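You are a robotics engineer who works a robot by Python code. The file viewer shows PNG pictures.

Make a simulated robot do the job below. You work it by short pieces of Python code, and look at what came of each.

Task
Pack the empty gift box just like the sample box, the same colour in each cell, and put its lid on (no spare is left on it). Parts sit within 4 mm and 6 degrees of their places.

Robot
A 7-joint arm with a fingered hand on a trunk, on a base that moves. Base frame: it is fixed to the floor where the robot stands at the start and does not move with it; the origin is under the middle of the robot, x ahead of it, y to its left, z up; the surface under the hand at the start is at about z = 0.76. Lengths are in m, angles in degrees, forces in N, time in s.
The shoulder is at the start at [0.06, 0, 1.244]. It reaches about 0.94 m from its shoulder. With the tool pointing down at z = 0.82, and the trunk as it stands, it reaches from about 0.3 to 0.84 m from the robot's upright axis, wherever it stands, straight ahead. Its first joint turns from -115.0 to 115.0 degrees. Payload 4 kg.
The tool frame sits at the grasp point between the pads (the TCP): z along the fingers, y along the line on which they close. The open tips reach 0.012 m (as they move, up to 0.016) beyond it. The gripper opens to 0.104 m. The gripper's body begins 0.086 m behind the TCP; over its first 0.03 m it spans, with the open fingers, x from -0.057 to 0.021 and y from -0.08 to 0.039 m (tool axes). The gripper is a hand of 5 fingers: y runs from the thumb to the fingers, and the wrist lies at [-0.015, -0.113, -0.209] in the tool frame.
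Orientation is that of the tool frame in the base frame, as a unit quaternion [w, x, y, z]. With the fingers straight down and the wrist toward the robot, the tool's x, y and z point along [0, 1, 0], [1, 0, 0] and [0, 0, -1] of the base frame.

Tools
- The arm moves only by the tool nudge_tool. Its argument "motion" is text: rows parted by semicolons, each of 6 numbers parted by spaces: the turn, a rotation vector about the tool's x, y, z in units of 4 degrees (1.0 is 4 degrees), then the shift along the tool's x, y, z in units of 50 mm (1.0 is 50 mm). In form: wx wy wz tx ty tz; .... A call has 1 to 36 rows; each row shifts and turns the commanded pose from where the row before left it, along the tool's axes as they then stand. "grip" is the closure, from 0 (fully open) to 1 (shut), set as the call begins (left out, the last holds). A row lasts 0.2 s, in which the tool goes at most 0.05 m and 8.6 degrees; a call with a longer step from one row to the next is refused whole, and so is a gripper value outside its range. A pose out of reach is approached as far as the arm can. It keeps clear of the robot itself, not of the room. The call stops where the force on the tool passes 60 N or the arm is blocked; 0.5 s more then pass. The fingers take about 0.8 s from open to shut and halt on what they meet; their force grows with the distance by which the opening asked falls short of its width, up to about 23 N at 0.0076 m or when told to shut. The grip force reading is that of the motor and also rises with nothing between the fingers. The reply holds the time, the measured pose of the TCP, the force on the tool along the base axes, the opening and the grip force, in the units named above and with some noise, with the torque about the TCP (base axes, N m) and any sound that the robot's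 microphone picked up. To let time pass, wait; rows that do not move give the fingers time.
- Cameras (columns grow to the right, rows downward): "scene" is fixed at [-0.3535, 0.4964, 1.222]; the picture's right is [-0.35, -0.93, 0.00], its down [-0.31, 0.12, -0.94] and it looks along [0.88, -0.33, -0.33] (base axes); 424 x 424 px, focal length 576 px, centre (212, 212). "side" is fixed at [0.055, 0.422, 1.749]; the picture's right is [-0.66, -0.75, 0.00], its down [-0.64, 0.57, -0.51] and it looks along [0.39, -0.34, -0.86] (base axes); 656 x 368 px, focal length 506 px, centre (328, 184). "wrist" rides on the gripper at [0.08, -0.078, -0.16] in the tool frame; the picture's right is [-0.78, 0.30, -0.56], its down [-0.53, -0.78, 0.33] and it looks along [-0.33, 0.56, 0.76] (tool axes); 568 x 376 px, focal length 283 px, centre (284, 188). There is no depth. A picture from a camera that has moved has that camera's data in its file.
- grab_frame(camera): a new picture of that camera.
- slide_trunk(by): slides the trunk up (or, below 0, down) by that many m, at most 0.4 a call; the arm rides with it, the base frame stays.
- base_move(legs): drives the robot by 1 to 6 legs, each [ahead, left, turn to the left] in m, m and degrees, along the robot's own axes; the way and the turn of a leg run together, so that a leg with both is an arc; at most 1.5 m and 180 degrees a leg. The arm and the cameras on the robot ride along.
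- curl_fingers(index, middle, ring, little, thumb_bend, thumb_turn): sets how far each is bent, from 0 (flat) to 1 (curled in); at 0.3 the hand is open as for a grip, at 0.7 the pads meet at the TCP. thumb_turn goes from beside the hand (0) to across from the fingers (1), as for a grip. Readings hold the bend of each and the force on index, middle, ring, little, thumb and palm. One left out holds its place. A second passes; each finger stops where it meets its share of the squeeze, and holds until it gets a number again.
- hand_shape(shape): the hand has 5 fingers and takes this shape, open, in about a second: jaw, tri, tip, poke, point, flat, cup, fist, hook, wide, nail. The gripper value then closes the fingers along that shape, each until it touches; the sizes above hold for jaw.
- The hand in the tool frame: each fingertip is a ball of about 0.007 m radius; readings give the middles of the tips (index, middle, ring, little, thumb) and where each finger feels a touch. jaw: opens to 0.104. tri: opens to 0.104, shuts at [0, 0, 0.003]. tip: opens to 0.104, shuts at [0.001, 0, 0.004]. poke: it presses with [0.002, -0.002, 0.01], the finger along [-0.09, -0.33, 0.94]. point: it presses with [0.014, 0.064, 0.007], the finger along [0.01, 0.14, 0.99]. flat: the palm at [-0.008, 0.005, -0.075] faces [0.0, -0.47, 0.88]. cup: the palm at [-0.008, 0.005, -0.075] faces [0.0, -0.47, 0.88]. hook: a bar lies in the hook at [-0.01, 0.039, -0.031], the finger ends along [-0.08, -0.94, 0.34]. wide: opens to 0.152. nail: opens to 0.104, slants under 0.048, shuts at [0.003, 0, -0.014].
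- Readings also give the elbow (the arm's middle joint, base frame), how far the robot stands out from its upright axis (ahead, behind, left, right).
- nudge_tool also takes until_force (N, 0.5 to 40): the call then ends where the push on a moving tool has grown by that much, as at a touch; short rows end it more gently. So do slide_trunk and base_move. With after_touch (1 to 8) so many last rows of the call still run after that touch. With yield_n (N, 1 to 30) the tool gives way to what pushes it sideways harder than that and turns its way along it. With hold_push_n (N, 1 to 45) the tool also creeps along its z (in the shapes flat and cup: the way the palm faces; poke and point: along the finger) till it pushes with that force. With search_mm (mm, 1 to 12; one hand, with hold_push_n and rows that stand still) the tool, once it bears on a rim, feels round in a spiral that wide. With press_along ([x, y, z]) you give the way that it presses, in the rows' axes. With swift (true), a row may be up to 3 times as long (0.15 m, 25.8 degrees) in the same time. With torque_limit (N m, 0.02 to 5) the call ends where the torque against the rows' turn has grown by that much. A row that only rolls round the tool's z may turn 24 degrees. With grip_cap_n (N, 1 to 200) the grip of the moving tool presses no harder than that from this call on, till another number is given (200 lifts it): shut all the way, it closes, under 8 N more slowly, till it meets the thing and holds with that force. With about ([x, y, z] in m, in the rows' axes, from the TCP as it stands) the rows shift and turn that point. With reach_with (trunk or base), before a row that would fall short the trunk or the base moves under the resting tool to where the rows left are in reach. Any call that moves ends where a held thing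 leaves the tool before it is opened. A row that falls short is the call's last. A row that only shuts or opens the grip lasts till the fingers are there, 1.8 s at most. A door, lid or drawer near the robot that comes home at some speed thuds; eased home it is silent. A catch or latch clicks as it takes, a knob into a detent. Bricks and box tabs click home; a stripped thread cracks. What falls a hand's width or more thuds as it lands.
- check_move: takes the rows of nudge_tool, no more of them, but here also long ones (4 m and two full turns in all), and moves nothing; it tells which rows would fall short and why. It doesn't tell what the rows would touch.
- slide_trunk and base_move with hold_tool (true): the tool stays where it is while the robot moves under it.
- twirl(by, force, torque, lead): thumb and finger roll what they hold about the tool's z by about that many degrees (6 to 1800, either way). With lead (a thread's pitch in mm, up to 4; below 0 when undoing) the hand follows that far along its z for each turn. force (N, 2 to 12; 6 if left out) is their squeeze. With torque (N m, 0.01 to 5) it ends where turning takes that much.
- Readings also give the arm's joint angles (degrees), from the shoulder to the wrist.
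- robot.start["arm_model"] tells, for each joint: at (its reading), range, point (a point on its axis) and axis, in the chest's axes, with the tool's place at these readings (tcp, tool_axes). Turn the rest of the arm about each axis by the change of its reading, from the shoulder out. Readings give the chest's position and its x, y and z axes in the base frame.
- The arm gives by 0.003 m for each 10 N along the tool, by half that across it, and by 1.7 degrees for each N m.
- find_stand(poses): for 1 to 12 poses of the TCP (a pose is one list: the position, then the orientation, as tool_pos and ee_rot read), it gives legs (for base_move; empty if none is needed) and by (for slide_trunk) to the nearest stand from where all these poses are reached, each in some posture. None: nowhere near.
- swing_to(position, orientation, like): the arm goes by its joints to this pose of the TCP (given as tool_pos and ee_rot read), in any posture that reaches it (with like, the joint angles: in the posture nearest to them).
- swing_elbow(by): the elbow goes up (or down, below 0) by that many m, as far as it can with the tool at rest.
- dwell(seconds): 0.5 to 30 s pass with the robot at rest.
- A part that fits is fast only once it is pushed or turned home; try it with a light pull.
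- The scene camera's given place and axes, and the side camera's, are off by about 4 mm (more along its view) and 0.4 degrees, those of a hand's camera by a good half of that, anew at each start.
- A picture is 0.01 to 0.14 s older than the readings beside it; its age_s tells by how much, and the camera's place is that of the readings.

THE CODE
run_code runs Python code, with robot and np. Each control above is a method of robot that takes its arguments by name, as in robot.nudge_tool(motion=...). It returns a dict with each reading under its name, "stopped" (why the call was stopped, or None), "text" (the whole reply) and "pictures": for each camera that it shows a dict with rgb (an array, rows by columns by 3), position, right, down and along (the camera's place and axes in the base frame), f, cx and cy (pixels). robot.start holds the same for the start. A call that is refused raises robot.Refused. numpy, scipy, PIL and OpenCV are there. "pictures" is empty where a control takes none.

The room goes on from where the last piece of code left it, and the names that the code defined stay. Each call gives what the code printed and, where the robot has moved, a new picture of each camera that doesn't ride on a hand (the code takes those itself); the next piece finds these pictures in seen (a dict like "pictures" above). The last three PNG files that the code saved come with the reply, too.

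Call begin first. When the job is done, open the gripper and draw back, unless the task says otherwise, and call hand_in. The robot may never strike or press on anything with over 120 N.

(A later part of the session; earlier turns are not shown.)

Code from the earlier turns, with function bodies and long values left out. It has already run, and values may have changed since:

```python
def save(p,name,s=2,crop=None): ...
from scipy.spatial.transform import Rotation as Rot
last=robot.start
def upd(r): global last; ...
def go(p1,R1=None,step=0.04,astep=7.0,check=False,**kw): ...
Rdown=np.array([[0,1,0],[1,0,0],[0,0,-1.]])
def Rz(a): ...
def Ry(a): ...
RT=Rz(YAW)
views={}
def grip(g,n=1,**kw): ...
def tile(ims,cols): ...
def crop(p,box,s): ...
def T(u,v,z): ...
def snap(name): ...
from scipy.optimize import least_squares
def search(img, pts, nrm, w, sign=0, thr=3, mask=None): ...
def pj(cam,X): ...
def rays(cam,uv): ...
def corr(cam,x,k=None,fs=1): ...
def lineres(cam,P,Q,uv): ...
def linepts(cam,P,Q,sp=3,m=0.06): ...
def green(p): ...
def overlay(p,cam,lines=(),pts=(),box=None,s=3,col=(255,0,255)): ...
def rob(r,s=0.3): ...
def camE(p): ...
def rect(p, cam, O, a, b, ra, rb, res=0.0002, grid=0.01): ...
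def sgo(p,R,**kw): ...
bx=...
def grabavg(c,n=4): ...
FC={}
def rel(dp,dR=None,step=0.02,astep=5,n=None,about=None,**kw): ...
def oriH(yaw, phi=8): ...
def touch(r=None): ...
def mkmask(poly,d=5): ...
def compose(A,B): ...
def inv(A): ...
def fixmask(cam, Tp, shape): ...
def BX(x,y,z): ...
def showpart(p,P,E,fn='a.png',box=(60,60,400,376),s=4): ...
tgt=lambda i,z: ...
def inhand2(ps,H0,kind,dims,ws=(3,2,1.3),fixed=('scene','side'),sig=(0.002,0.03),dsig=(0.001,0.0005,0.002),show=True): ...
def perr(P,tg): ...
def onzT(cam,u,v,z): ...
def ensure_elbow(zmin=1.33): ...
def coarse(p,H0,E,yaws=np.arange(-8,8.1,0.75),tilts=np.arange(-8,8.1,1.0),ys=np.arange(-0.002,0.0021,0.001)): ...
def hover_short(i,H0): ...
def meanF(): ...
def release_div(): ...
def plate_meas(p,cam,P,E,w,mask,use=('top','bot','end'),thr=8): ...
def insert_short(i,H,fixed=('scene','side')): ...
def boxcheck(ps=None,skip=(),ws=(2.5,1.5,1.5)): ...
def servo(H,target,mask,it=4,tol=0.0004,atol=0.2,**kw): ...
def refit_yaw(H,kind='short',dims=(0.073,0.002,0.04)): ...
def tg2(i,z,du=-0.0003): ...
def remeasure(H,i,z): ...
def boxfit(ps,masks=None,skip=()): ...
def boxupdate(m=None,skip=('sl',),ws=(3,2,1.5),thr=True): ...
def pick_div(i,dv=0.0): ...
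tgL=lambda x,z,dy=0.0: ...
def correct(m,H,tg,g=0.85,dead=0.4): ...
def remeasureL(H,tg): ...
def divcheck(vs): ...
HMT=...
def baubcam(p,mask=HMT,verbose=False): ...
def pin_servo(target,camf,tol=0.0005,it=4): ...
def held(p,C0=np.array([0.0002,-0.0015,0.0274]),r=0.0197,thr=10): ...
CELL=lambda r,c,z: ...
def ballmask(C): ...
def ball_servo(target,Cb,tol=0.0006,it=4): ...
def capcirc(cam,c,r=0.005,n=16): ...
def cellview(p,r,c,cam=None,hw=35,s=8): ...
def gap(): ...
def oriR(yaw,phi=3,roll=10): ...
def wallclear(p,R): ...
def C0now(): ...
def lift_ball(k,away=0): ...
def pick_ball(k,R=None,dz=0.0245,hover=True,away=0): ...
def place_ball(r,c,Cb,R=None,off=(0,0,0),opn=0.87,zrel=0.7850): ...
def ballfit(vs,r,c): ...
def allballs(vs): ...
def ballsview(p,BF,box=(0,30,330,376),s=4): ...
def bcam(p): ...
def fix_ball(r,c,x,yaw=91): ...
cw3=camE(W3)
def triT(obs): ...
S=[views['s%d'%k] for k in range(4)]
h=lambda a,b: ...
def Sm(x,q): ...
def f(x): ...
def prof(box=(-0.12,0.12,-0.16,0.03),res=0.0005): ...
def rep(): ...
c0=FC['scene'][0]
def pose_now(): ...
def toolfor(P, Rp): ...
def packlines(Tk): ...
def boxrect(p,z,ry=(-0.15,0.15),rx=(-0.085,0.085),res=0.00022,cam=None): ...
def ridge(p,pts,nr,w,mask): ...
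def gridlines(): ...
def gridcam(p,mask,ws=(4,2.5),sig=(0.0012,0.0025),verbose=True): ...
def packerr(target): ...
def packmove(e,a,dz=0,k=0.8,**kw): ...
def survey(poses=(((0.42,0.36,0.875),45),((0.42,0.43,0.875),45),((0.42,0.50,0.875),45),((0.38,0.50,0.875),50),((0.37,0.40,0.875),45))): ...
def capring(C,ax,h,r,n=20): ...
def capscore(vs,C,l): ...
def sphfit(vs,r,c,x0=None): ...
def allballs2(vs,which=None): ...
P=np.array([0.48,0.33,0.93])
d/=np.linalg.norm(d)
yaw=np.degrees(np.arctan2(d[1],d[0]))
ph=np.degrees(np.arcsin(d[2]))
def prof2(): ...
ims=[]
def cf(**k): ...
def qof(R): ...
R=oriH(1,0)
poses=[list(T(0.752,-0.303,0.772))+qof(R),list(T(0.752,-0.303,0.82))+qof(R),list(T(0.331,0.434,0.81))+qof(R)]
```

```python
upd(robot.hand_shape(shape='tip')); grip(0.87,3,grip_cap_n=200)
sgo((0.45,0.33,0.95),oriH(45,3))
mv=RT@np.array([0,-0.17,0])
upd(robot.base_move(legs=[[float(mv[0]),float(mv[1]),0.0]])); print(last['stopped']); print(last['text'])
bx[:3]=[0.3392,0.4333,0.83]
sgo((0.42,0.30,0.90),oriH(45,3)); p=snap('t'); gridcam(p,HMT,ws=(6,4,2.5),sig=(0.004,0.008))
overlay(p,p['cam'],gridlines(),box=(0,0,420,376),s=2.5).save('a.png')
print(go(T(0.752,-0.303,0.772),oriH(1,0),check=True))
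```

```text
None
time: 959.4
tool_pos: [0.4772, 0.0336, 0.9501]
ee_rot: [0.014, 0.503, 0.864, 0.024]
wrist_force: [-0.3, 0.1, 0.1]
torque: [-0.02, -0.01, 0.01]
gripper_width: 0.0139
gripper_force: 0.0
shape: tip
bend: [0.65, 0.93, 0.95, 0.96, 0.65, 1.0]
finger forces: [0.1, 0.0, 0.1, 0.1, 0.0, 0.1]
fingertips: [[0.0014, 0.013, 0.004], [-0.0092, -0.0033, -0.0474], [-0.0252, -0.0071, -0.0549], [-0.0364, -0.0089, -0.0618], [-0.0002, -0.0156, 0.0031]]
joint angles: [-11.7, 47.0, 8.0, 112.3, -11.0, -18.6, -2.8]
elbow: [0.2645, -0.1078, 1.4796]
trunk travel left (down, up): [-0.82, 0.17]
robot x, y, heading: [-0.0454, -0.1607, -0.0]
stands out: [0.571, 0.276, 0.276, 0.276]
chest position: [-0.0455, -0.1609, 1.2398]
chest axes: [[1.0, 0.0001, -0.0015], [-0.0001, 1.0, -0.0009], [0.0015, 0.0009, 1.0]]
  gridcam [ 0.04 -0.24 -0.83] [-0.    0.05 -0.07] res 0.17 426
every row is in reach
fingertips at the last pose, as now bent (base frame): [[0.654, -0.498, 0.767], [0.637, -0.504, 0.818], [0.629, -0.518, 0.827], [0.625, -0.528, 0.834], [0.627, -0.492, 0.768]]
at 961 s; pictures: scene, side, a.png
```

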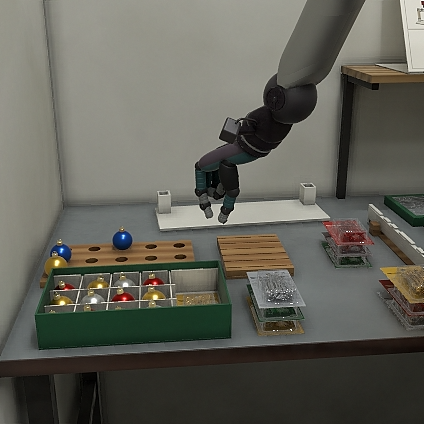

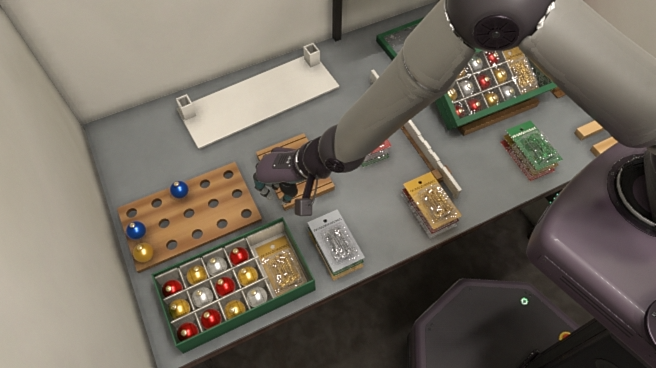

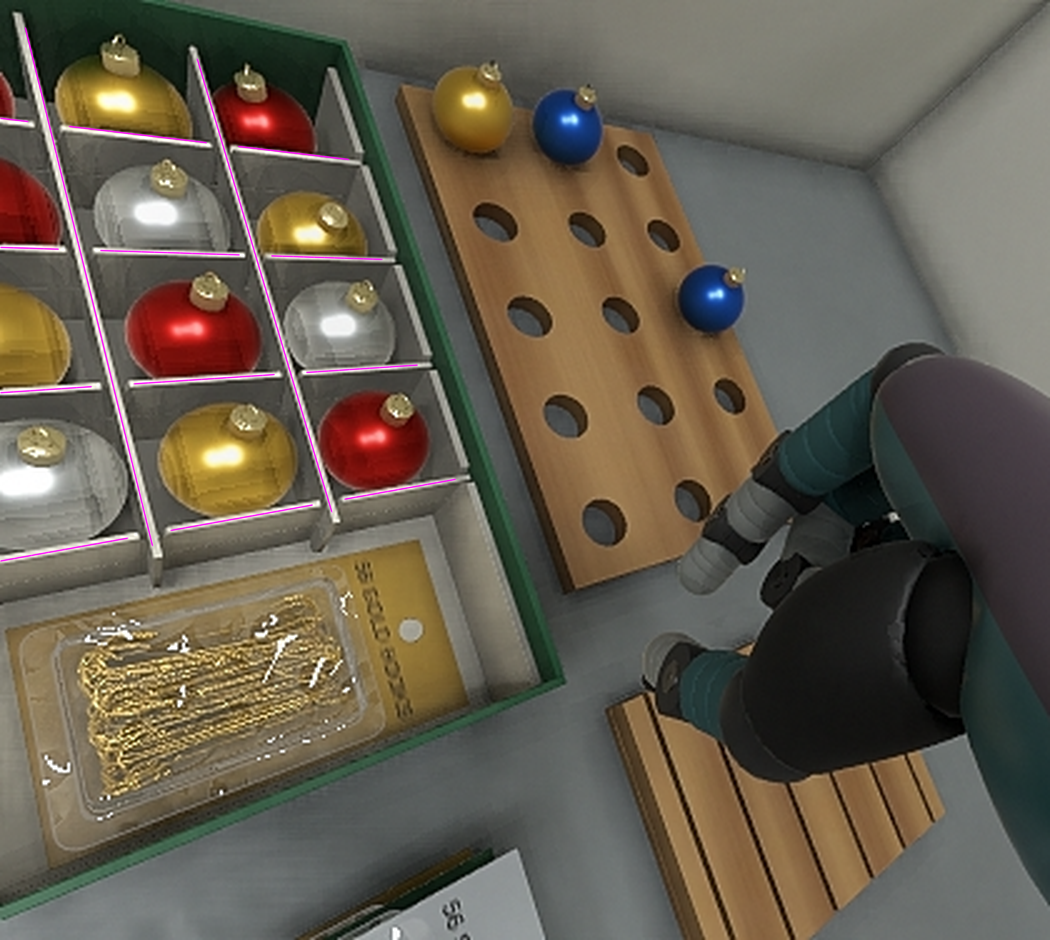

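```python
ps=grabavg('scene',6); c=FC['scene']
crop(ps,(320,40,424,240),6).save('a.png')
for v in (-0.05,-0.065):
  for uv in [(341.5,66),(371.5,75),(371.5,82),(378,84),(378,90),(340,199)]:
    d=rays(c,np.array(uv,float)); print(v,uv,(c[0]+d*(v-c[0][1])/d[1]).round(3))
rect(ps,c,(0,-0.055,0),(1,0,0),(0,0,1),(0.6,1.0),(0.74,1.2),res=0.0006,grid=0.02).save('b.png')
```

```text
-0.05 (341.5, 66) [ 0.911 -0.05   1.088]
-0.05 (371.5, 75) [ 0.706 -0.05   1.089]
-0.05 (371.5, 82) [ 0.702 -0.05   1.075]
-0.05 (378, 84) [ 0.665 -0.05   1.076]
-0.05 (378, 90) [ 0.663 -0.05   1.065]
-0.05 (340, 199) [ 0.848 -0.05   0.772]
-0.065 (341.5, 66) [ 0.958 -0.065  1.083]
-0.065 (371.5, 75) [ 0.746 -0.065  1.084]
-0.065 (371.5, 82) [ 0.743 -0.065  1.07 ]
-0.065 (378, 84) [ 0.705 -0.065  1.071]
-0.065 (378, 90) [ 0.701 -0.065  1.059]
-0.065 (340, 199) [ 0.894 -0.065  0.757]
at 961 s; pictures: a.png, b.png
```

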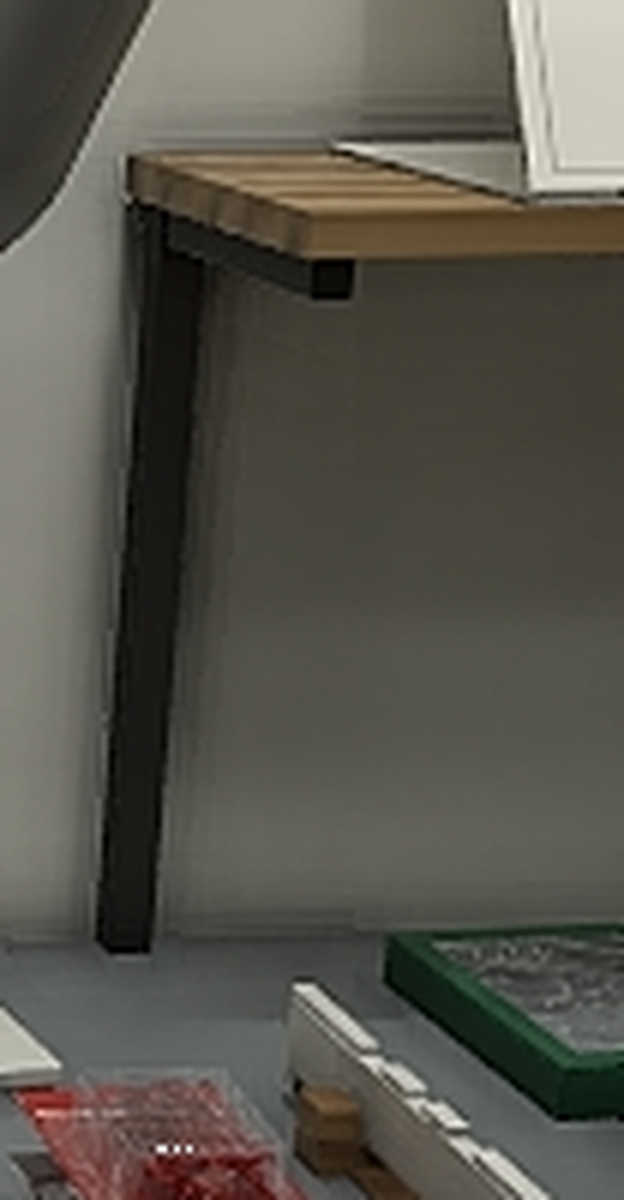

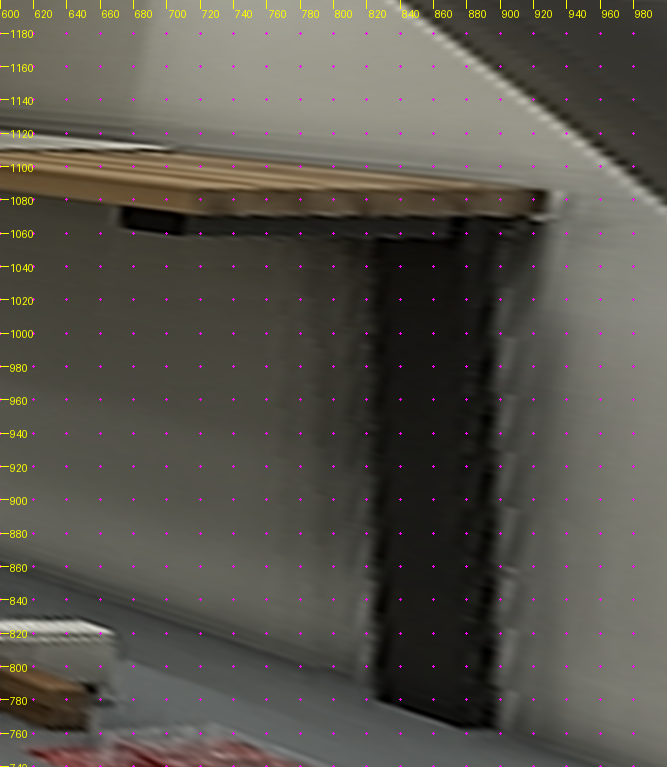

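```python
def linefit_u(obs):
    # line along v: unknown u,z
    f=lambda x:np.concatenate([lineres(c,np.array([x[0],0,x[1]]),np.array([x[0]+0.0065*0.5,-0.5,x[1]]),np.array(uv,float)) for c,uv in obs])
    s=least_squares(f,[0.7,1.07]); return s.x,s.fun.round(1)
print('lower edge',linefit_u([(S[0]['cam'],[h(772,0),h(1136,510)]),(S[1]['cam'],[h(797,0),h(1136,480)]),(S[2]['cam'],[h(879,0),h(1136,385)]),(S[3]['cam'],[h(846,0),h(1136,430)]),(FC['scene'],[(372,82.8),(423,81.8)])]))
print('peg far top',triT([(S[0]['cam'],h(416,256)),(S[1]['cam'],h(198,48)),(cw3,h(312,43)),(FC['scene'],(371,204.5)),(FC['side'],(373,70.5))]))
print('peg top mid',triT([(S[0]['cam'],h(344,298)),(S[1]['cam'],h(88,70))]))
```

```text
lower edge (array([0.6852, 1.0758]), array([-2.8,  4.5, -2.5,  4.3, -2. ,  4.8, -2.1, -1.3, -0.1, -0.2]))
peg far top (array([ 0.7088, -0.0752,  0.8059]), [array([-1. , -0.1]), array([-0.3,  0.4]), array([0.5, 0.8]), array([-0.3, -0.3]), array([ 0. , -0.5])])
peg top mid (array([ 0.6444, -0.0712,  0.8034]), [array([ 0., -0.]), array([-0.,  0.])])
at 961 s; pictures: none, as the robot has not moved
```

```python
sgo((0.60,0.20,0.90),oriH(20,0)); sgo((0.725,0.12,0.845),oriH(1,0)); print(last['joint angles'],last['elbow'])
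ensure_elbow(1.33)
sgo((0.725,-0.05,0.84),oriH(1,0),step=0.025); print(last['joint angles'],last['elbow'])
p=snap('l0'); p['cam']=camE(p); save(p,'a.png',2)
```

```text
[-21.9, 85.9, -30.9, 49.3, 25.5, 16.6, 19.4] [0.3391, -0.0349, 1.2664]
[3.2, 76.3, -6.4, 65.5, -25.7, 2.1, 37.5] [0.3545, -0.1833, 1.3218]
at 970 s; pictures: scene, side, a.png
```

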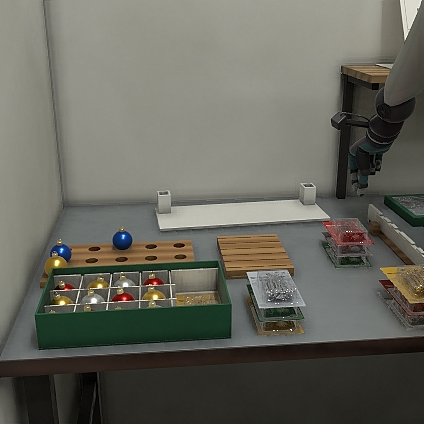

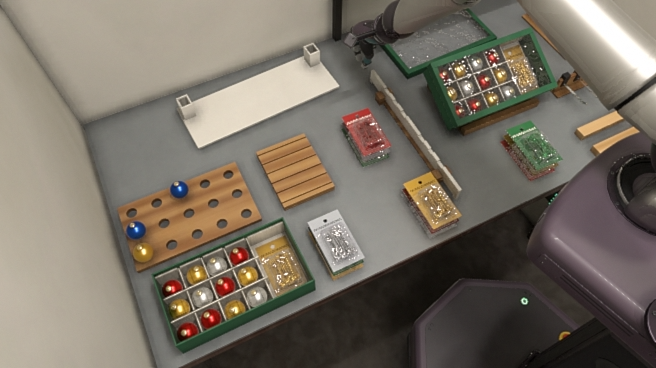

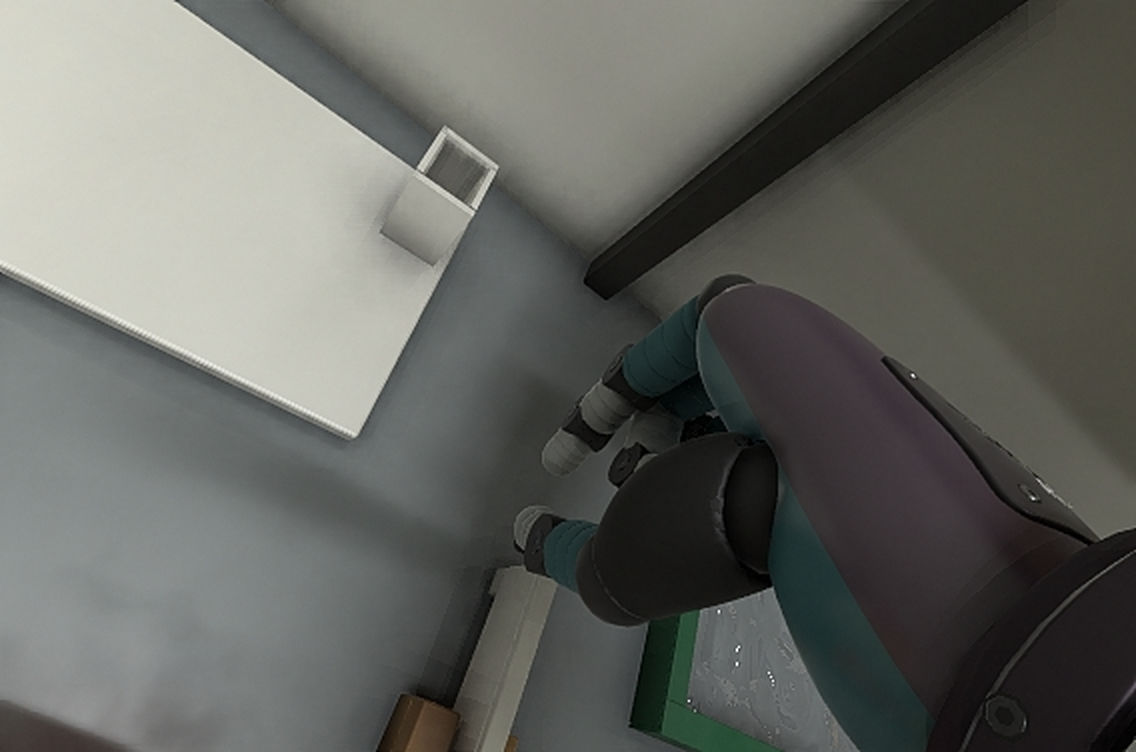

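```python
for k,pp in enumerate([(0.73,-0.16,0.835),(0.735,-0.30,0.83),(0.73,-0.41,0.83)]):
    sgo(pp,oriH(1,0),step=0.025); print(last['joint angles'],last['elbow'],meanF())
    p=snap('l%d'%(k+1)); p['cam']=camE(p); save(p,'%s.png'%'abc'[k],2)
```

```text
[21.4, 77.2, 5.8, 64.2, -33.4, 2.2, 25.8] [0.3284, -0.286, 1.3184] None
[46.2, 85.1, 30.0, 55.4, -46.7, 11.6, 6.4] [0.2549, -0.4155, 1.2743] None
[57.5, 94.3, 47.2, 41.5, -44.6, 23.6, -19.4] [0.2024, -0.4579, 1.2126] None
at 977 s; pictures: scene, side, a.png, b.png, c.png
```

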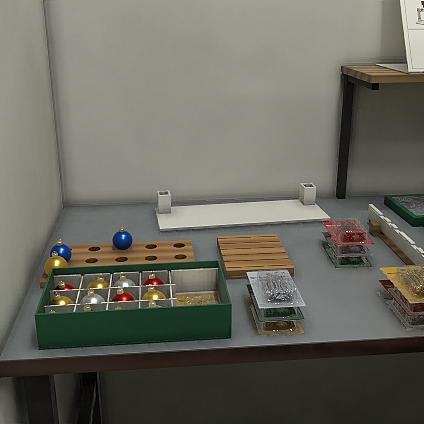

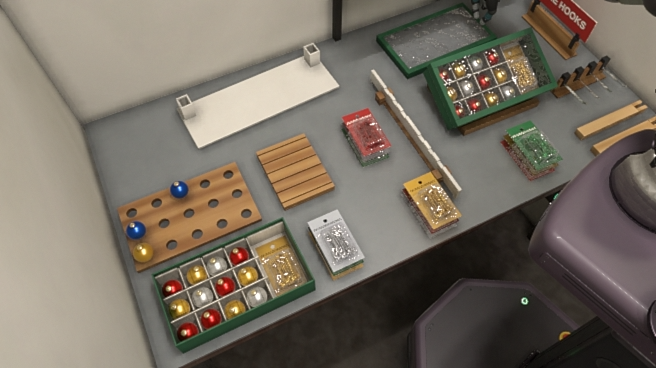

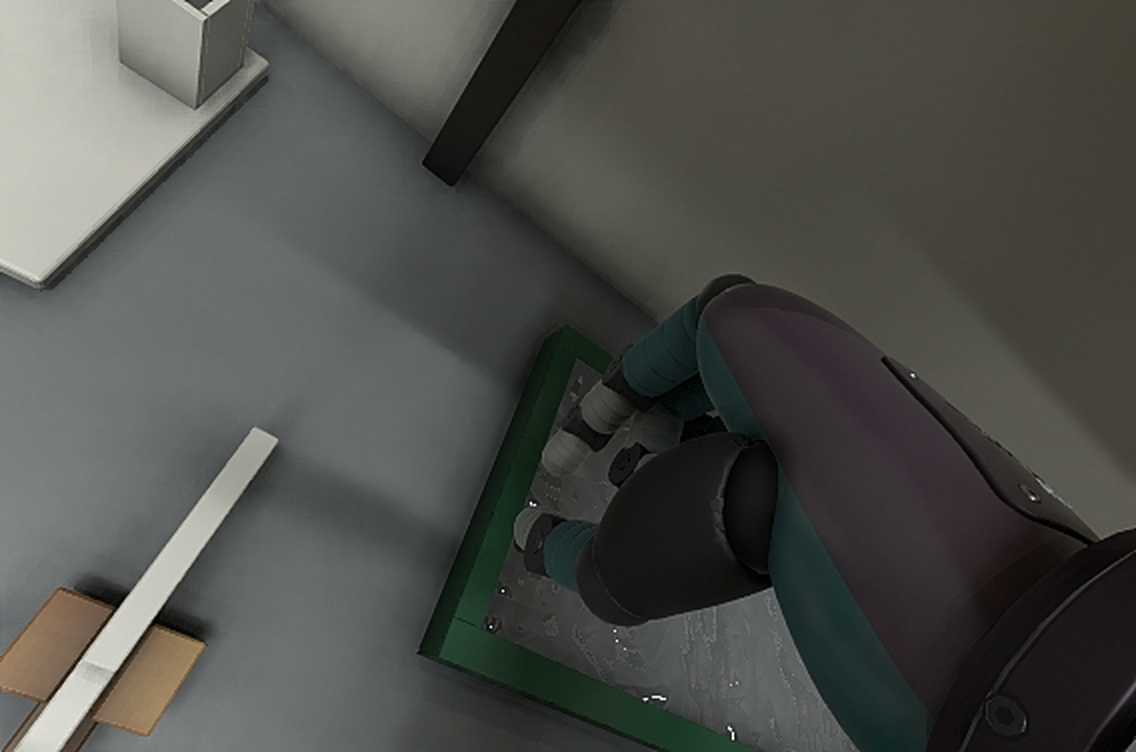

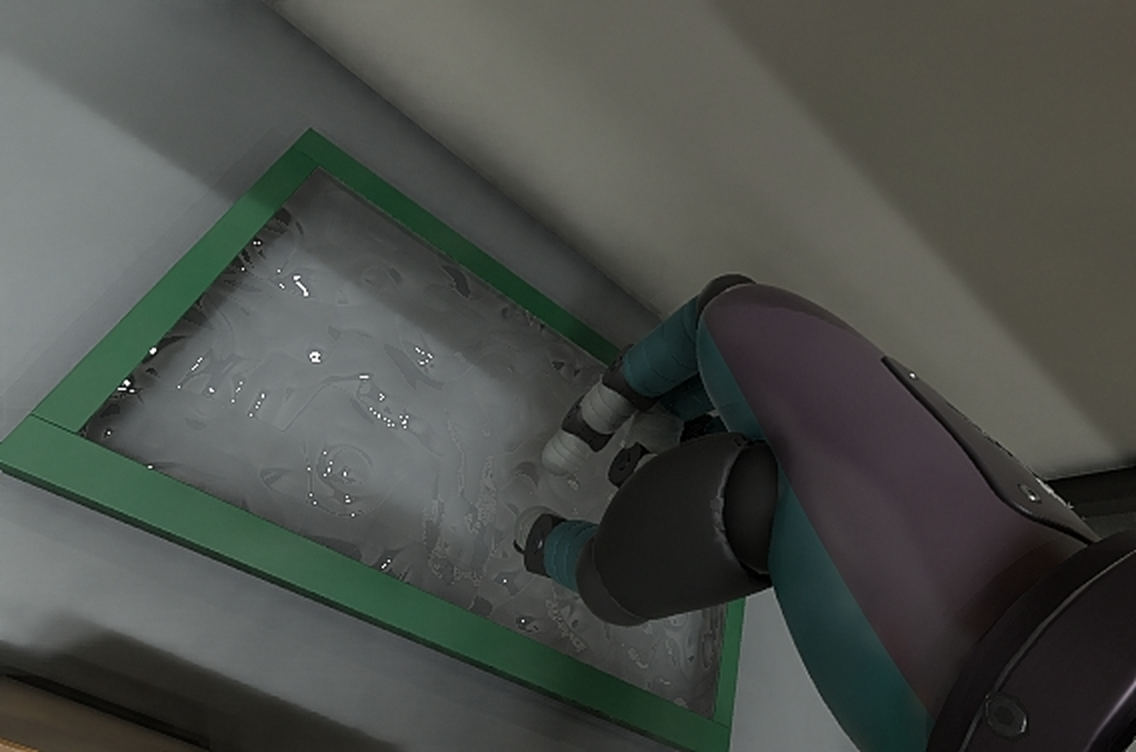

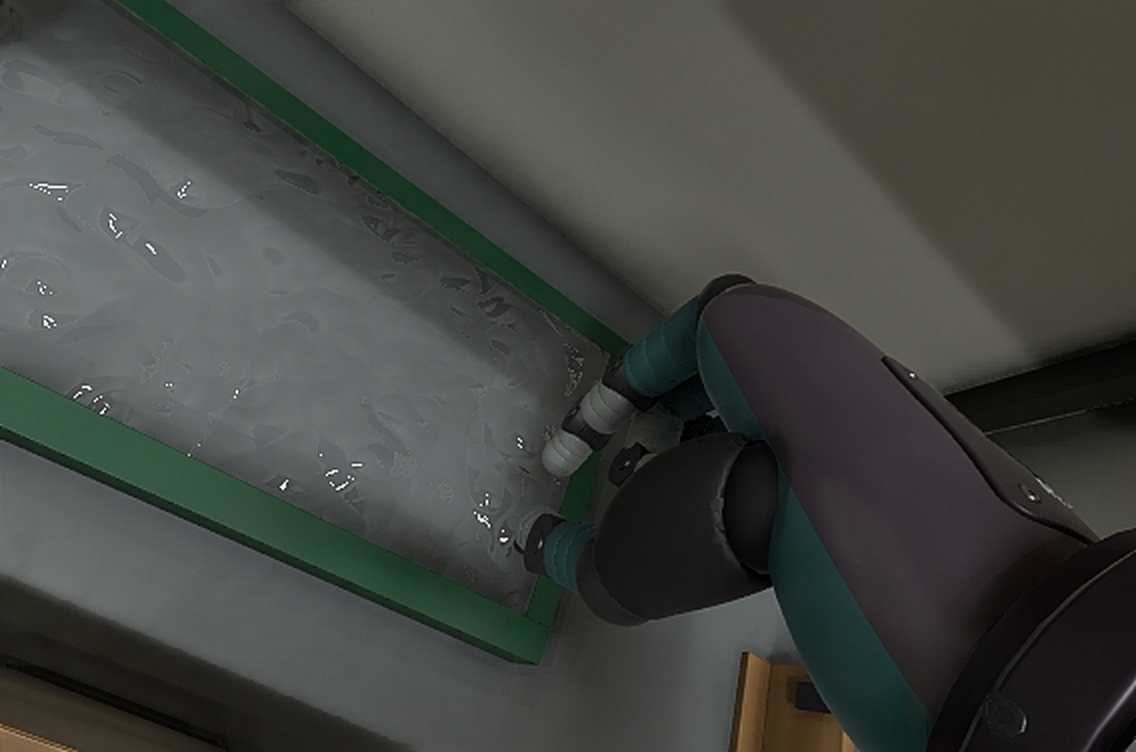

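```python
def lidlines(Tl,dims):
    # Tl: pose of the middle of the lid's top; dims: hx,hy,h,fw
    hx,hy,H,fw=dims; W=lambda x,y,z:Tl[0]+Tl[1]@np.array([x,y,z]); R=Tl[1]; L={}
    for s in (1,-1):
        L['tu',s]=(W(s*hx,-hy,0),W(s*hx,hy,0),R@[s,0,0]); L['tv',s]=(W(-hx,s*hy,0),W(hx,s*hy,0),R@[0,s,0])
        L['bu',s]=(W(s*hx,-hy,-H),W(s*hx,hy,-H),R@[s,0,0]); L['bv',s]=(W(-hx,s*hy,-H),W(hx,s*hy,-H),R@[0,s,0])
        L['wu',s]=(W(s*(hx-fw),-hy+fw,0),W(s*(hx-fw),hy-fw,0),R@[s,0,0]); L['wv',s]=(W(-hx+fw,s*(hy-fw),0),W(hx-fw,s*(hy-fw),0),R@[0,s,0])
    return L
def lidmeas(p,cam,Tl,dims,w,mask,skip=()):
    M=[]; green(p); a=p['col']
    if 'gn' not in p: p['gn']=-(a[...,1]-a[...,0])/(a[...,1]+8)*200; p['lg']=np.log(a[...,1]+5)*100
    for k,(P,Q,n) in lidlines(Tl,dims).items():
        if k in skip or k[0] in skip: continue
        side=(cam[0]-P)@n; im=p['gn']; dirn=n; thr=12
        if k[0][0]=='t':
            if side>0:
                if side<0.012: continue
                im=p['lg']; dirn=-n; thr=8
        elif k[0][0]=='b':
            if side<0.012: continue
        else:
            dirn=-n
        pts,nr=linepts(cam,P,Q,3)
        if len(pts)==0: continue
        m=(P+Q)/2; sg=np.sign((pj(cam,m+dirn*1e-3)-pj(cam,m))@nr[len(nr)//2])
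        o,ok=search(im,pts,nr,w,sg,thr,mask)
        if ok.sum()>4: M.append((k,o[ok]))
    return M
LV=[views[k] for k in ('l0','l1','l2','l3','s2','s3')]
x=np.r_[0.7605,-0.3035,0.781,1.2,0.0793,0.143,0.021,0.014,np.zeros(6*len(LV))]; cc=[camE(p) for p in LV]
for w in (5,3,1.5):
    Ms=[lidmeas(p,corr(cc[k],x[8+6*k:14+6*k]),(x[:3],Rz(x[3])),x[4:8],w,HMT) for k,p in enumerate(LV)]
    def f(x):
        L=lidlines((x[:3],Rz(x[3])),x[4:8]); out=[[(x[2]-x[6]-0.7600)/0.0003]]
        for k in range(len(LV)):
            d=x[8+6*k:14+6*k]; cam=corr(cc[k],d)
            out+=[rob(lineres(cam,L[j][0],L[j][1],uv))/2.5 for j,uv in Ms[k]]+[d[:3]/0.0007,d[3:]/0.0012]
        return np.concatenate(out)
    s=least_squares(f,x,x_scale='jac'); x=s.x
print(x[:8],np.median(np.abs(s.fun))*2.5); print((x[8:].reshape(-1,6)*1000).round(1))
LID=(x[:3].copy(),Rz(x[3])); LD=x[4:8].copy()
L=lidlines(LID,LD)
for k,p in enumerate(LV):
    cam=corr(cc[k],x[8+6*k:14+6*k]); print(k,[(j,round(float(np.median(lineres(cam,L[j][0],L[j][1],uv))),2),len(uv)) for j,uv in Ms[k]])
tile([overlay(p,corr(cc[k],x[8+6*k:14+6*k]),[v[:2] for v in L.values()],box=(0,0,400,376),s=2) for k,p in enumerate(LV) if k in (1,2,3,5)],2).save('a.png')
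```

```text
[ 0.7637 -0.3047  0.7807  2.0044  0.0805  0.144   0.0206  0.014 ] 0.13224140681730143
[[-0.1 -0.3  0.1  0.3 -0.1 -0. ]
 [-0.2  0.1 -0.1 -0.1 -0.1  0. ]
 [-0.1  0.   0.1  0.  -0.1 -0.2]
 [ 0.1 -0.1  0.3 -0.   0.1 -0. ]
 [-0.1  0.3  0.1 -0.4 -0.  -0. ]
 [-0.1  0.2 -0.1 -0.1 -0.   0. ]]
0 [(('tv', 1), 1.38, 7), (('bv', 1), 0.96, 10), (('wv', 1), -0.41, 11), (('wu', -1), -0.92, 11)]
1 [(('tv', 1), 0.17, 52), (('bv', 1), -0.08, 56), (('tu', -1), -0.11, 30), (('bu', -1), 0.86, 21), (('wu', -1), -0.05, 42)]
2 [(('tu', 1), 0.03, 54), (('tv', 1), 0.01, 76), (('wu', 1), 0.05, 49), (('tu', -1), -0.19, 127), (('tv', -1), -0.26, 22), (('bu', -1), 0.11, 98), (('wu', -1), 0.13, 114), (('wv', -1), 0.76, 15)]
3 [(('tu', 1), 0.04, 108), (('wu', 1), -0.02, 108), (('tu', -1), -0.13, 98), (('tv', -1), -0.67, 5), (('bu', -1), -0.01, 100), (('wu', -1), 0.09, 107)]
4 [(('tu', 1), -0.09, 60), (('tv', 1), 0.15, 32), (('wu', 1), 0.04, 55), (('wv', 1), -0.92, 25), (('tu', -1), -0.04, 78), (('tv', -1), -0.51, 24), (('bu', -1), 0.38, 35), (('wu', -1), 0.04, 69), (('wv', -1), 0.83, 20)]
5 [(('tu', 1), -0.16, 58), (('tv', 1), 0.15, 32), (('wu', 1), -0.04, 54), (('wv', 1), -0.75, 26), (('tu', -1), -0.05, 76), (('tv', -1), -0.85, 12), (('bu', -1), 0.22, 73), (('wu', -1), 0.01, 67), (('wv', -1), 0.51, 22)]
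at 977 s; pictures: a.png
```

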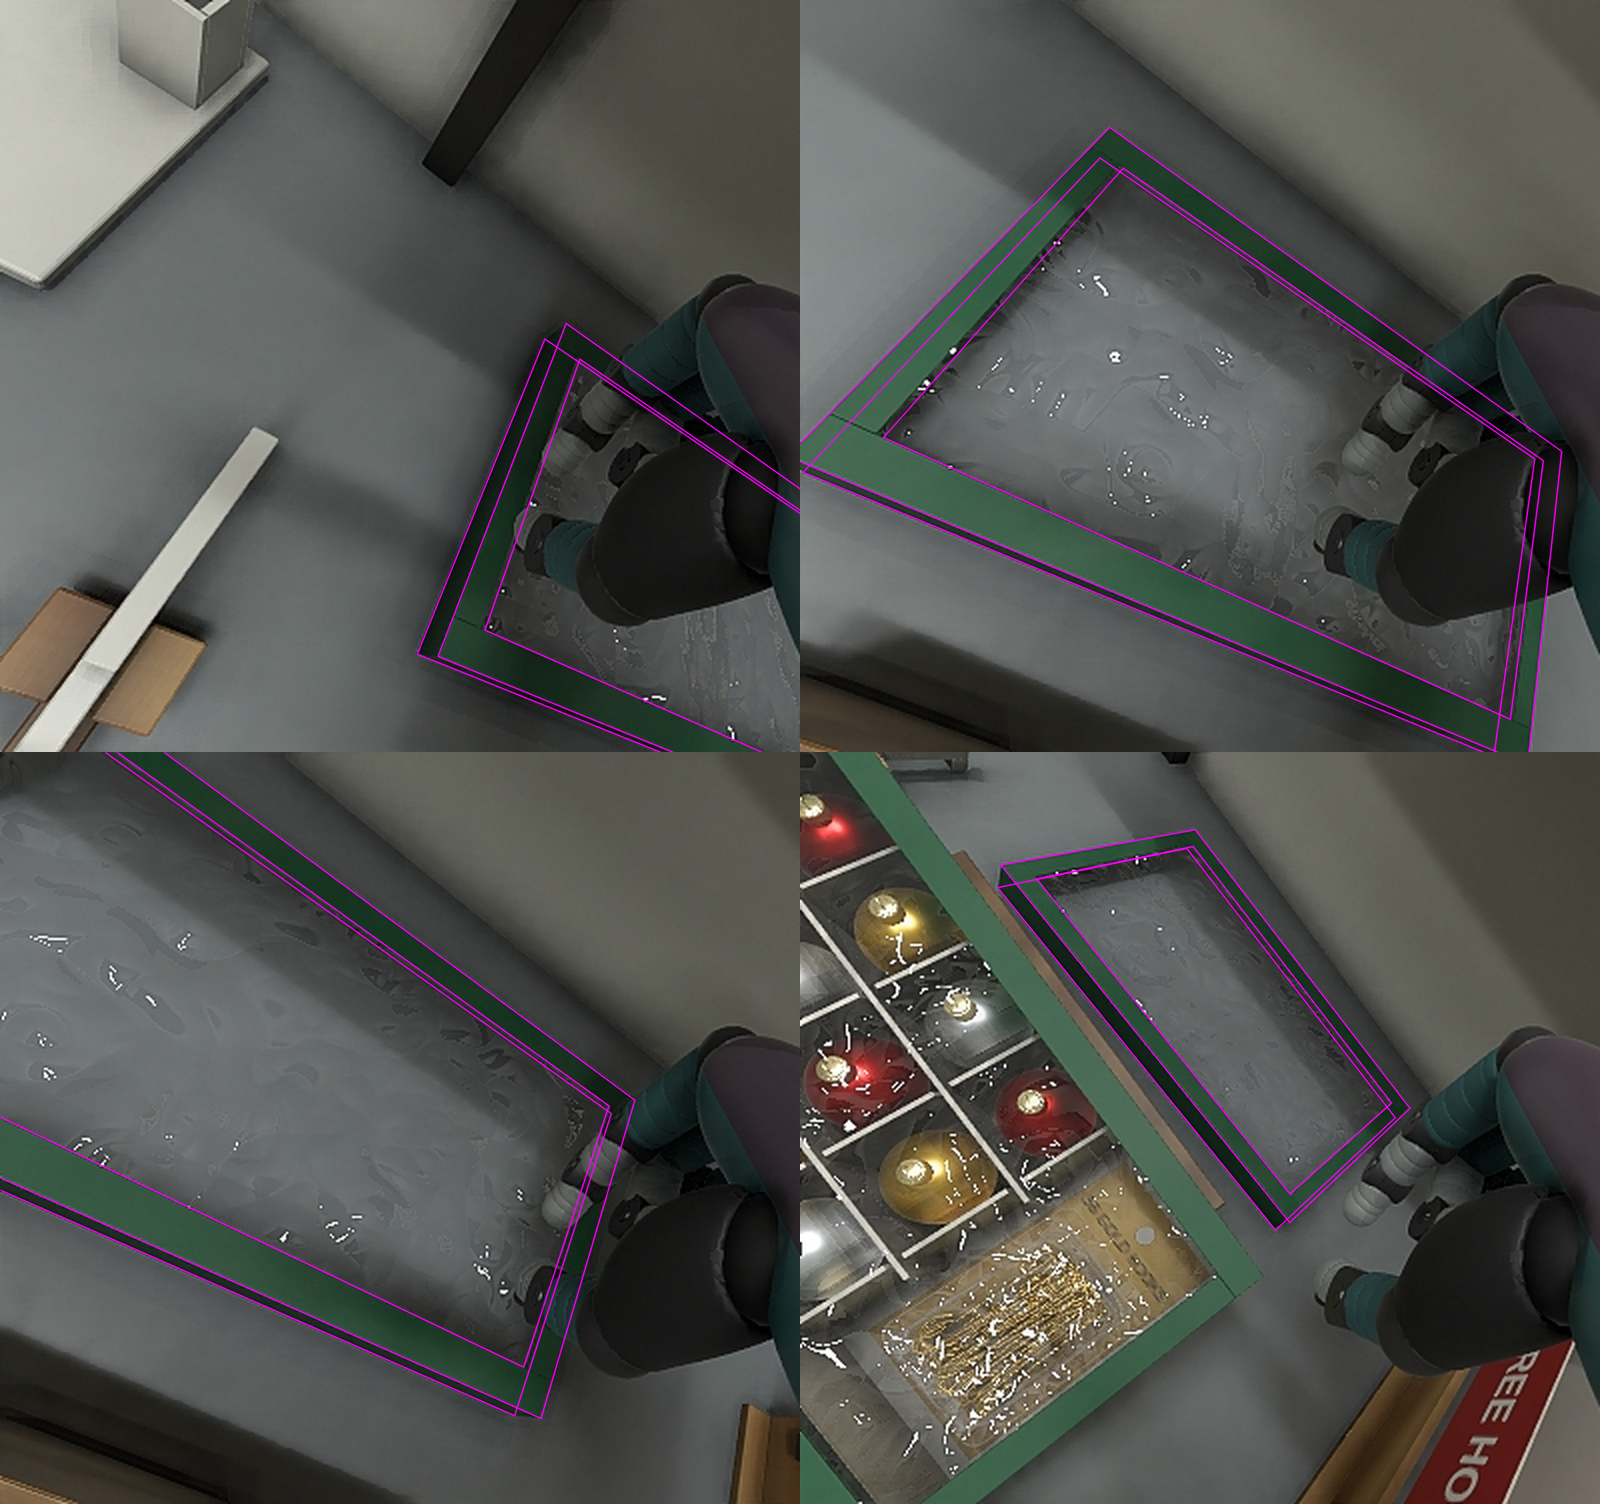

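```python
sgo((0.745,-0.30,0.82),oriH(2,0),step=0.025); print(last['joint angles'],last['elbow'])
upd(robot.hand_shape(shape='wide')); grip(0,3,grip_cap_n=200); rep()
for i in range(3): cf(index=0,middle=0,ring=0,little=0,thumb_bend=0,thumb_turn=1)
for m in (0.03,0.03,0.06,0.06): cf(middle=m)
p=snap('l4'); p['cam']=camE(p); save(p,'a.png',2); print(last['text'])
```

```text
[46.2, 90.6, 34.6, 48.8, -50.3, 14.4, 3.9] [0.2571, -0.4142, 1.2481]
wide [0.14, 0.16, 0.13, 0.0, 0.0, 1.0] [[0.0059, 0.0832, -0.0145], [-0.0115, 0.0834, -0.0135], [-0.0268, 0.083, -0.0176], [-0.0457, 0.0767, -0.0379], [0.0, -0.0839, -0.015]] 0.152
{'index': 0, 'middle': 0, 'ring': 0, 'little': 0, 'thumb_bend': 0, 'thumb_turn': 1}
fingers [0.01, 0.11, 0.03, 0.0, 0.05, 0.94] [[0.0117, 0.0963, -0.0245], [-0.011, 0.0909, -0.0103], [-0.0324, 0.094, -0.0215], [-0.0539, 0.0779, -0.039], [0.002, -0.077, -0.0054]] 0.1585
{'index': 0, 'middle': 0, 'ring': 0, 'little': 0, 'thumb_bend': 0, 'thumb_turn': 1}
fingers [0.01, 0.01, 0.0, 0.0, 0.05, 0.94] [[0.0117, 0.0963, -0.0245], [-0.0108, 0.1051, -0.0179], [-0.032, 0.0979, -0.024], [-0.0539, 0.0779, -0.039], [0.002, -0.077, -0.0054]] 0.1588
{'index': 0, 'middle': 0, 'ring': 0, 'little': 0, 'thumb_bend': 0, 'thumb_turn': 1}
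fingers [0.01, 0.0, 0.0, 0.0, 0.05, 0.94] [[0.0117, 0.0963, -0.0245], [-0.0107, 0.1064, -0.0196], [-0.0321, 0.0969, -0.0236], [-0.0539, 0.0779, -0.039], [0.002, -0.077, -0.0054]] 0.1588
{'middle': 0.03}
fingers [0.01, 0.03, 0.0, 0.0, 0.05, 0.94] [[0.0117, 0.0963, -0.0245], [-0.0114, 0.1018, -0.0159], [-0.0321, 0.0969, -0.0236], [-0.0539, 0.0779, -0.039], [0.002, -0.077, -0.0054]] 0.1588
{'middle': 0.03}
fingers [0.01, 0.03, 0.0, 0.0, 0.05, 0.94] [[0.0117, 0.0963, -0.0245], [-0.0114, 0.1018, -0.0159], [-0.0321, 0.0969, -0.0236], [-0.0539, 0.0779, -0.039], [0.002, -0.077, -0.0054]] 0.1588
{'middle': 0.06}
fingers [0.01, 0.06, 0.0, 0.0, 0.04, 0.94] [[0.0117, 0.0963, -0.0245], [-0.0108, 0.0979, -0.0132], [-0.0321, 0.0969, -0.0236], [-0.0539, 0.0779, -0.039], [0.002, -0.077, -0.0054]] 0.1588
{'middle': 0.06}
fingers [0.01, 0.06, 0.0, 0.0, 0.04, 0.94] [[0.0117, 0.0963, -0.0245], [-0.0108, 0.0979, -0.0132], [-0.0321, 0.0969, -0.0236], [-0.0539, 0.0779, -0.039], [0.002, -0.077, -0.0054]] 0.1589
time: 987.5
tool_pos: [0.6373, -0.4907, 0.8187]
ee_rot: [0.0, 0.787, 0.617, -0.004]
wrist_force: [-0.2, -0.5, -0.7]
mean force: [-0.42, 0.18, 0.26]
torque: [0.02, -0.01, -0.04]
gripper_width: 0.1589
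gripper_force: 0.1
shape: fingers
bend: [0.01, 0.06, 0.0, 0.0, 0.04, 0.94]
finger forces: [0.0, 0.0, 0.0, 0.0, 0.0, 0.0]
fingertips: [[0.0117, 0.0963, -0.0245], [-0.0108, 0.0979, -0.0132], [-0.0321, 0.0969, -0.0236], [-0.0539, 0.0779, -0.039], [0.002, -0.077, -0.0054]]
joint angles: [46.2, 90.6, 34.7, 48.8, -50.3, 14.5, 3.8]
elbow: [0.2537, -0.4166, 1.2484]
trunk travel left (down, up): [-0.833, 0.157]
robot x, y, heading: [-0.0455, -0.161, -0.0]
stands out: [0.79, 0.276, 0.276, 0.408]
chest position: [-0.0436, -0.1634, 1.2526]
chest axes: [[1.0, 0.0002, -0.0019], [-0.0002, 1.0, 0.0008], [0.0019, -0.0008, 1.0]]
at 988 s; pictures: scene, side, a.png
```

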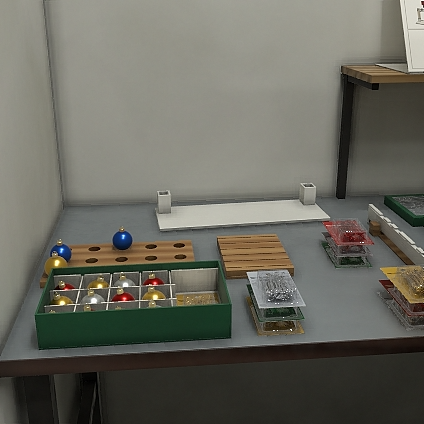

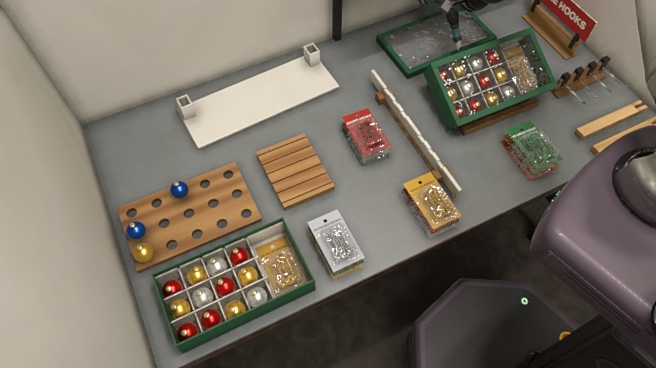

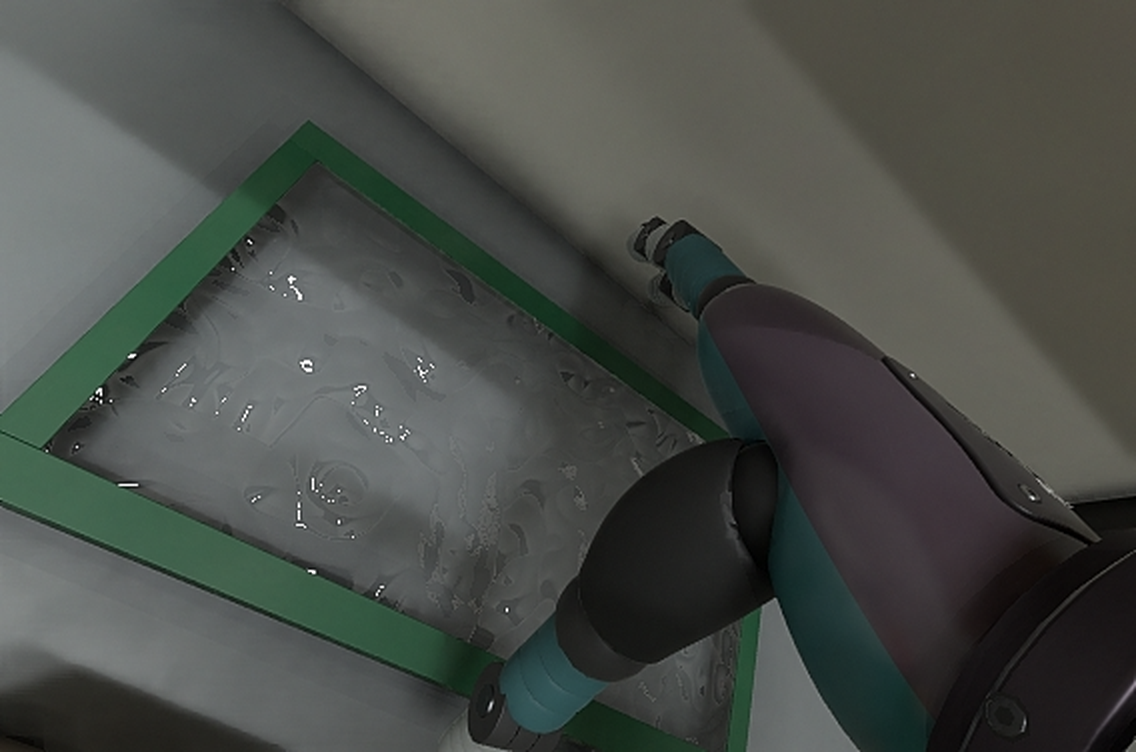

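```python
cf(middle=0); cf(middle=0)
TH=np.array([0.002,-0.077,-0.0054]); MI=np.array([-0.0112,0.101,-0.0154])
def gripframe(TH,MI):
    e1=(MI-TH)/np.linalg.norm(MI-TH); e3=np.array([0,0,-1.])-e1*(-e1[2]); e3/=np.linalg.norm(e3)
    return (TH+MI)/2,np.stack([e1,np.cross(e3,e1),e3],1)
GF=gripframe(TH,MI)
HML=mkmask([(312,112),(335,103),(375,135),(568,200),(568,376),(230,376),(235,335),(288,285),(310,235),(350,218),(346,165),(322,150)],7)
def lidfit(p,Tl,ws=(4,2,1.3),sig=(0.003,0.003,0.0005,0.002,0.002,0.02),cam=None,mask=None,skip=()):
    cam=cam or p['cam']; x=np.zeros(6); mask=HML if mask is None else mask
    pose=lambda x:(Tl[0]+Tl[1]@x[:3],Tl[1]@Rot.from_rotvec(x[3:]).as_matrix())
    for w in ws:
        M=lidmeas(p,cam,pose(x),LD,w,mask,skip)
        def f(x):
            L=lidlines(pose(x),LD); return np.concatenate([rob(lineres(cam,L[j][0],L[j][1],uv))/1.5 for j,uv in M]+[x/np.array(sig)])
        s=least_squares(f,x,x_scale='jac'); x=s.x
    p['lm']=M; print('  lidfit',(x[:3]*1000).round(2),np.degrees(x[3:]).round(2),'res %.2f'%(1.5*np.median(np.abs(s.fun))),len(s.fun))
    return pose(x)
def lidtool(Tl,dz): return compose((Tl[0]+[0,0,dz],Tl[1]),inv(GF))
Pt,Rt=lidtool(LID,0.02); print(Pt)
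sgo(Pt,RT@Rt,step=0.01); 
p,Tp=pose_now(); Tl=lidfit(p,LID)
def griperr(dz):
    p,Tp=pose_now(); Tl=lidfit(p,LID); G=compose(Tp,GF); e=G[0]-Tl[0]-[0,0,dz]; a=Rot.from_matrix(G[1]@Tl[1].T).as_rotvec()
    tips=[(Tl[1].T@(Tp[0]+Tp[1]@np.array(t)-Tl[0])*1000).round(1).tolist() for t in last['fingertips']]
    print('grip err',(e*1000).round(2),np.degrees(a).round(2),'tips',tips,last['finger forces'],touch()); return p,e,a
p,e,a=griperr(0.02)
packmove(e,a,-0.013,step=0.003,until_force=1.5)
p,e,a=griperr(0.007); save(p,'a.png',2)
```

```text
{'middle': 0}
fingers [0.01, 0.0, 0.0, 0.0, 0.04, 0.94] [[0.0117, 0.0963, -0.0245], [-0.0113, 0.1056, -0.0197], [-0.0321, 0.0969, -0.0236], [-0.0539, 0.0779, -0.039], [0.002, -0.077, -0.0054]] 0.1589
{'middle': 0}
fingers [0.01, 0.0, 0.0, 0.0, 0.04, 0.94] [[0.0117, 0.0963, -0.0245], [-0.0113, 0.1056, -0.0197], [-0.0321, 0.0969, -0.0236], [-0.0539, 0.0779, -0.039], [0.002, -0.077, -0.0054]] 0.1589
[ 0.7508 -0.3014  0.791 ]
  lidfit [ 0.89 -0.71  0.03] [-0.01  0.   -0.  ] res 0.09 291
  lidfit [ 0.91 -0.64  0.01] [-0.01  0.    0.  ] res 0.08 291
grip err [-0.29  0.94  0.66] [-0.07 -0.23  0.11] tips [[83.2, 23.6, 30.4], [93.9, 1.4, 25.1], [87.1, -20.0, 29.4], [70.6, -43.2, 45.7], [-89.6, 0.8, 20.3]] [0.1, 0.0, 0.1, 0.0, 0.0, 0.1] []
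  lidfit [-0.03 -0.16 -0.27] [-0.04  0.03  0.02] res 0.11 275
grip err [-0.33 -0.01  0.32] [-0.08 -0.21  0.09] tips [[83.1, 22.6, 17.0], [93.9, 0.4, 11.7], [87.0, -21.0, 16.0], [70.5, -44.1, 32.3], [-89.7, -0.1, 7.0]] [0.0, 0.0, 0.0, 0.0, 0.0, 0.0] []
at 993 s; pictures: scene, side, a.png
```

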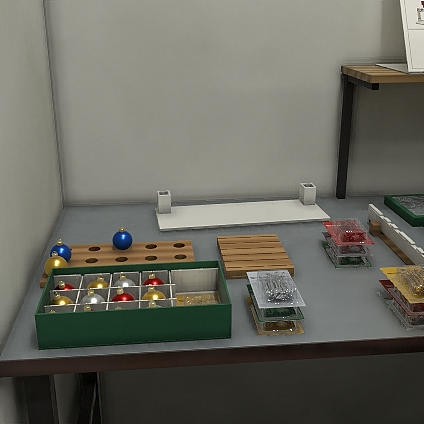

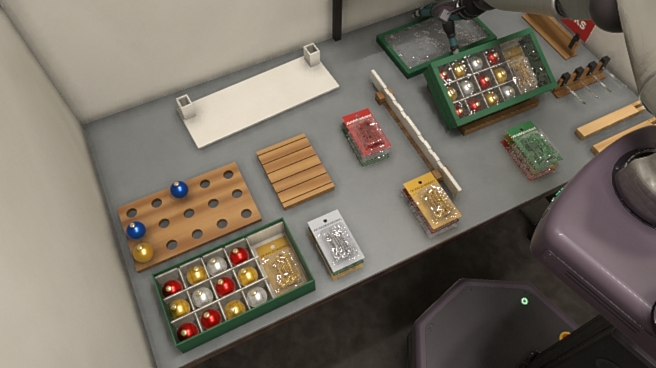

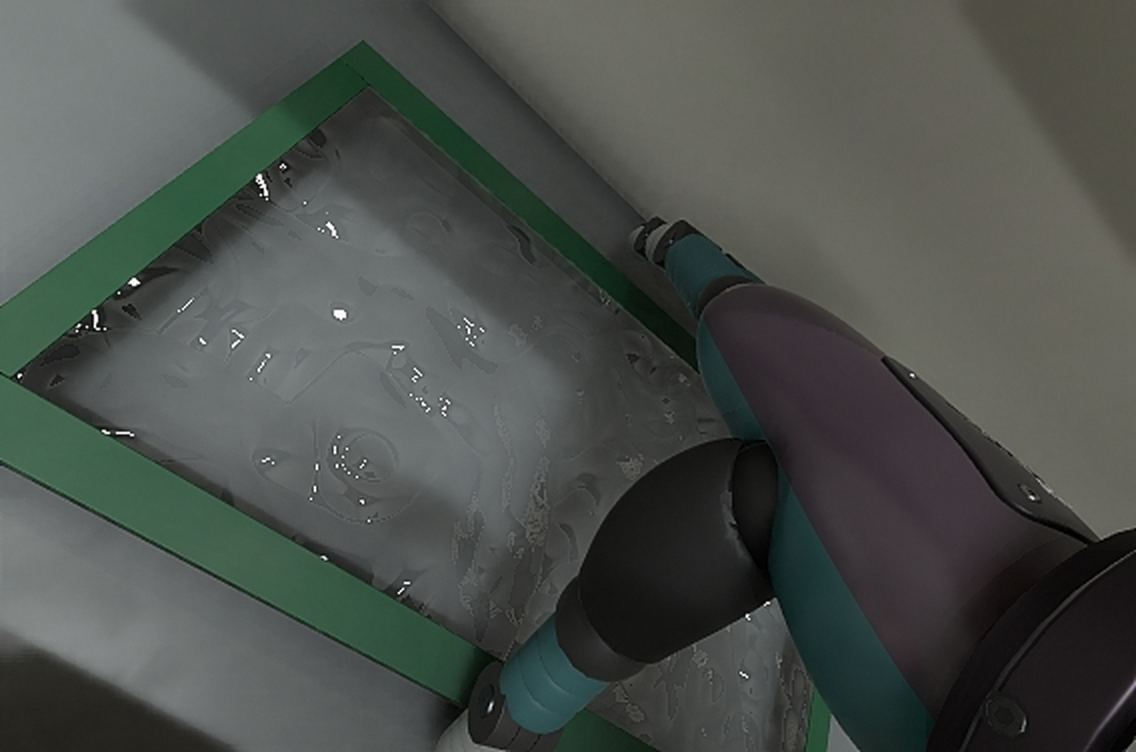

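```python
rel([0,0,-0.008],step=0.001,until_force=0.8)
p,e,a=griperr(-0.0008); print(meanF())
```

```text
lidfit [ 0.27  0.6  -0.43] [-0.05  0.05  0.09] res 0.11 259
grip err [-0.49  0.23 -0.42] [-0.1  -0.24  0.09] tips [[83.0, 22.9, 8.5], [93.7, 0.6, 3.2], [86.8, -20.7, 7.5], [70.3, -43.9, 23.8], [-91.3, 0.6, 1.6]] [0.0, 0.0, 0.0, 0.1, 0.0, 0.0] []
[0.02, -0.16, 0.41]
at 996 s; pictures: scene, side
```

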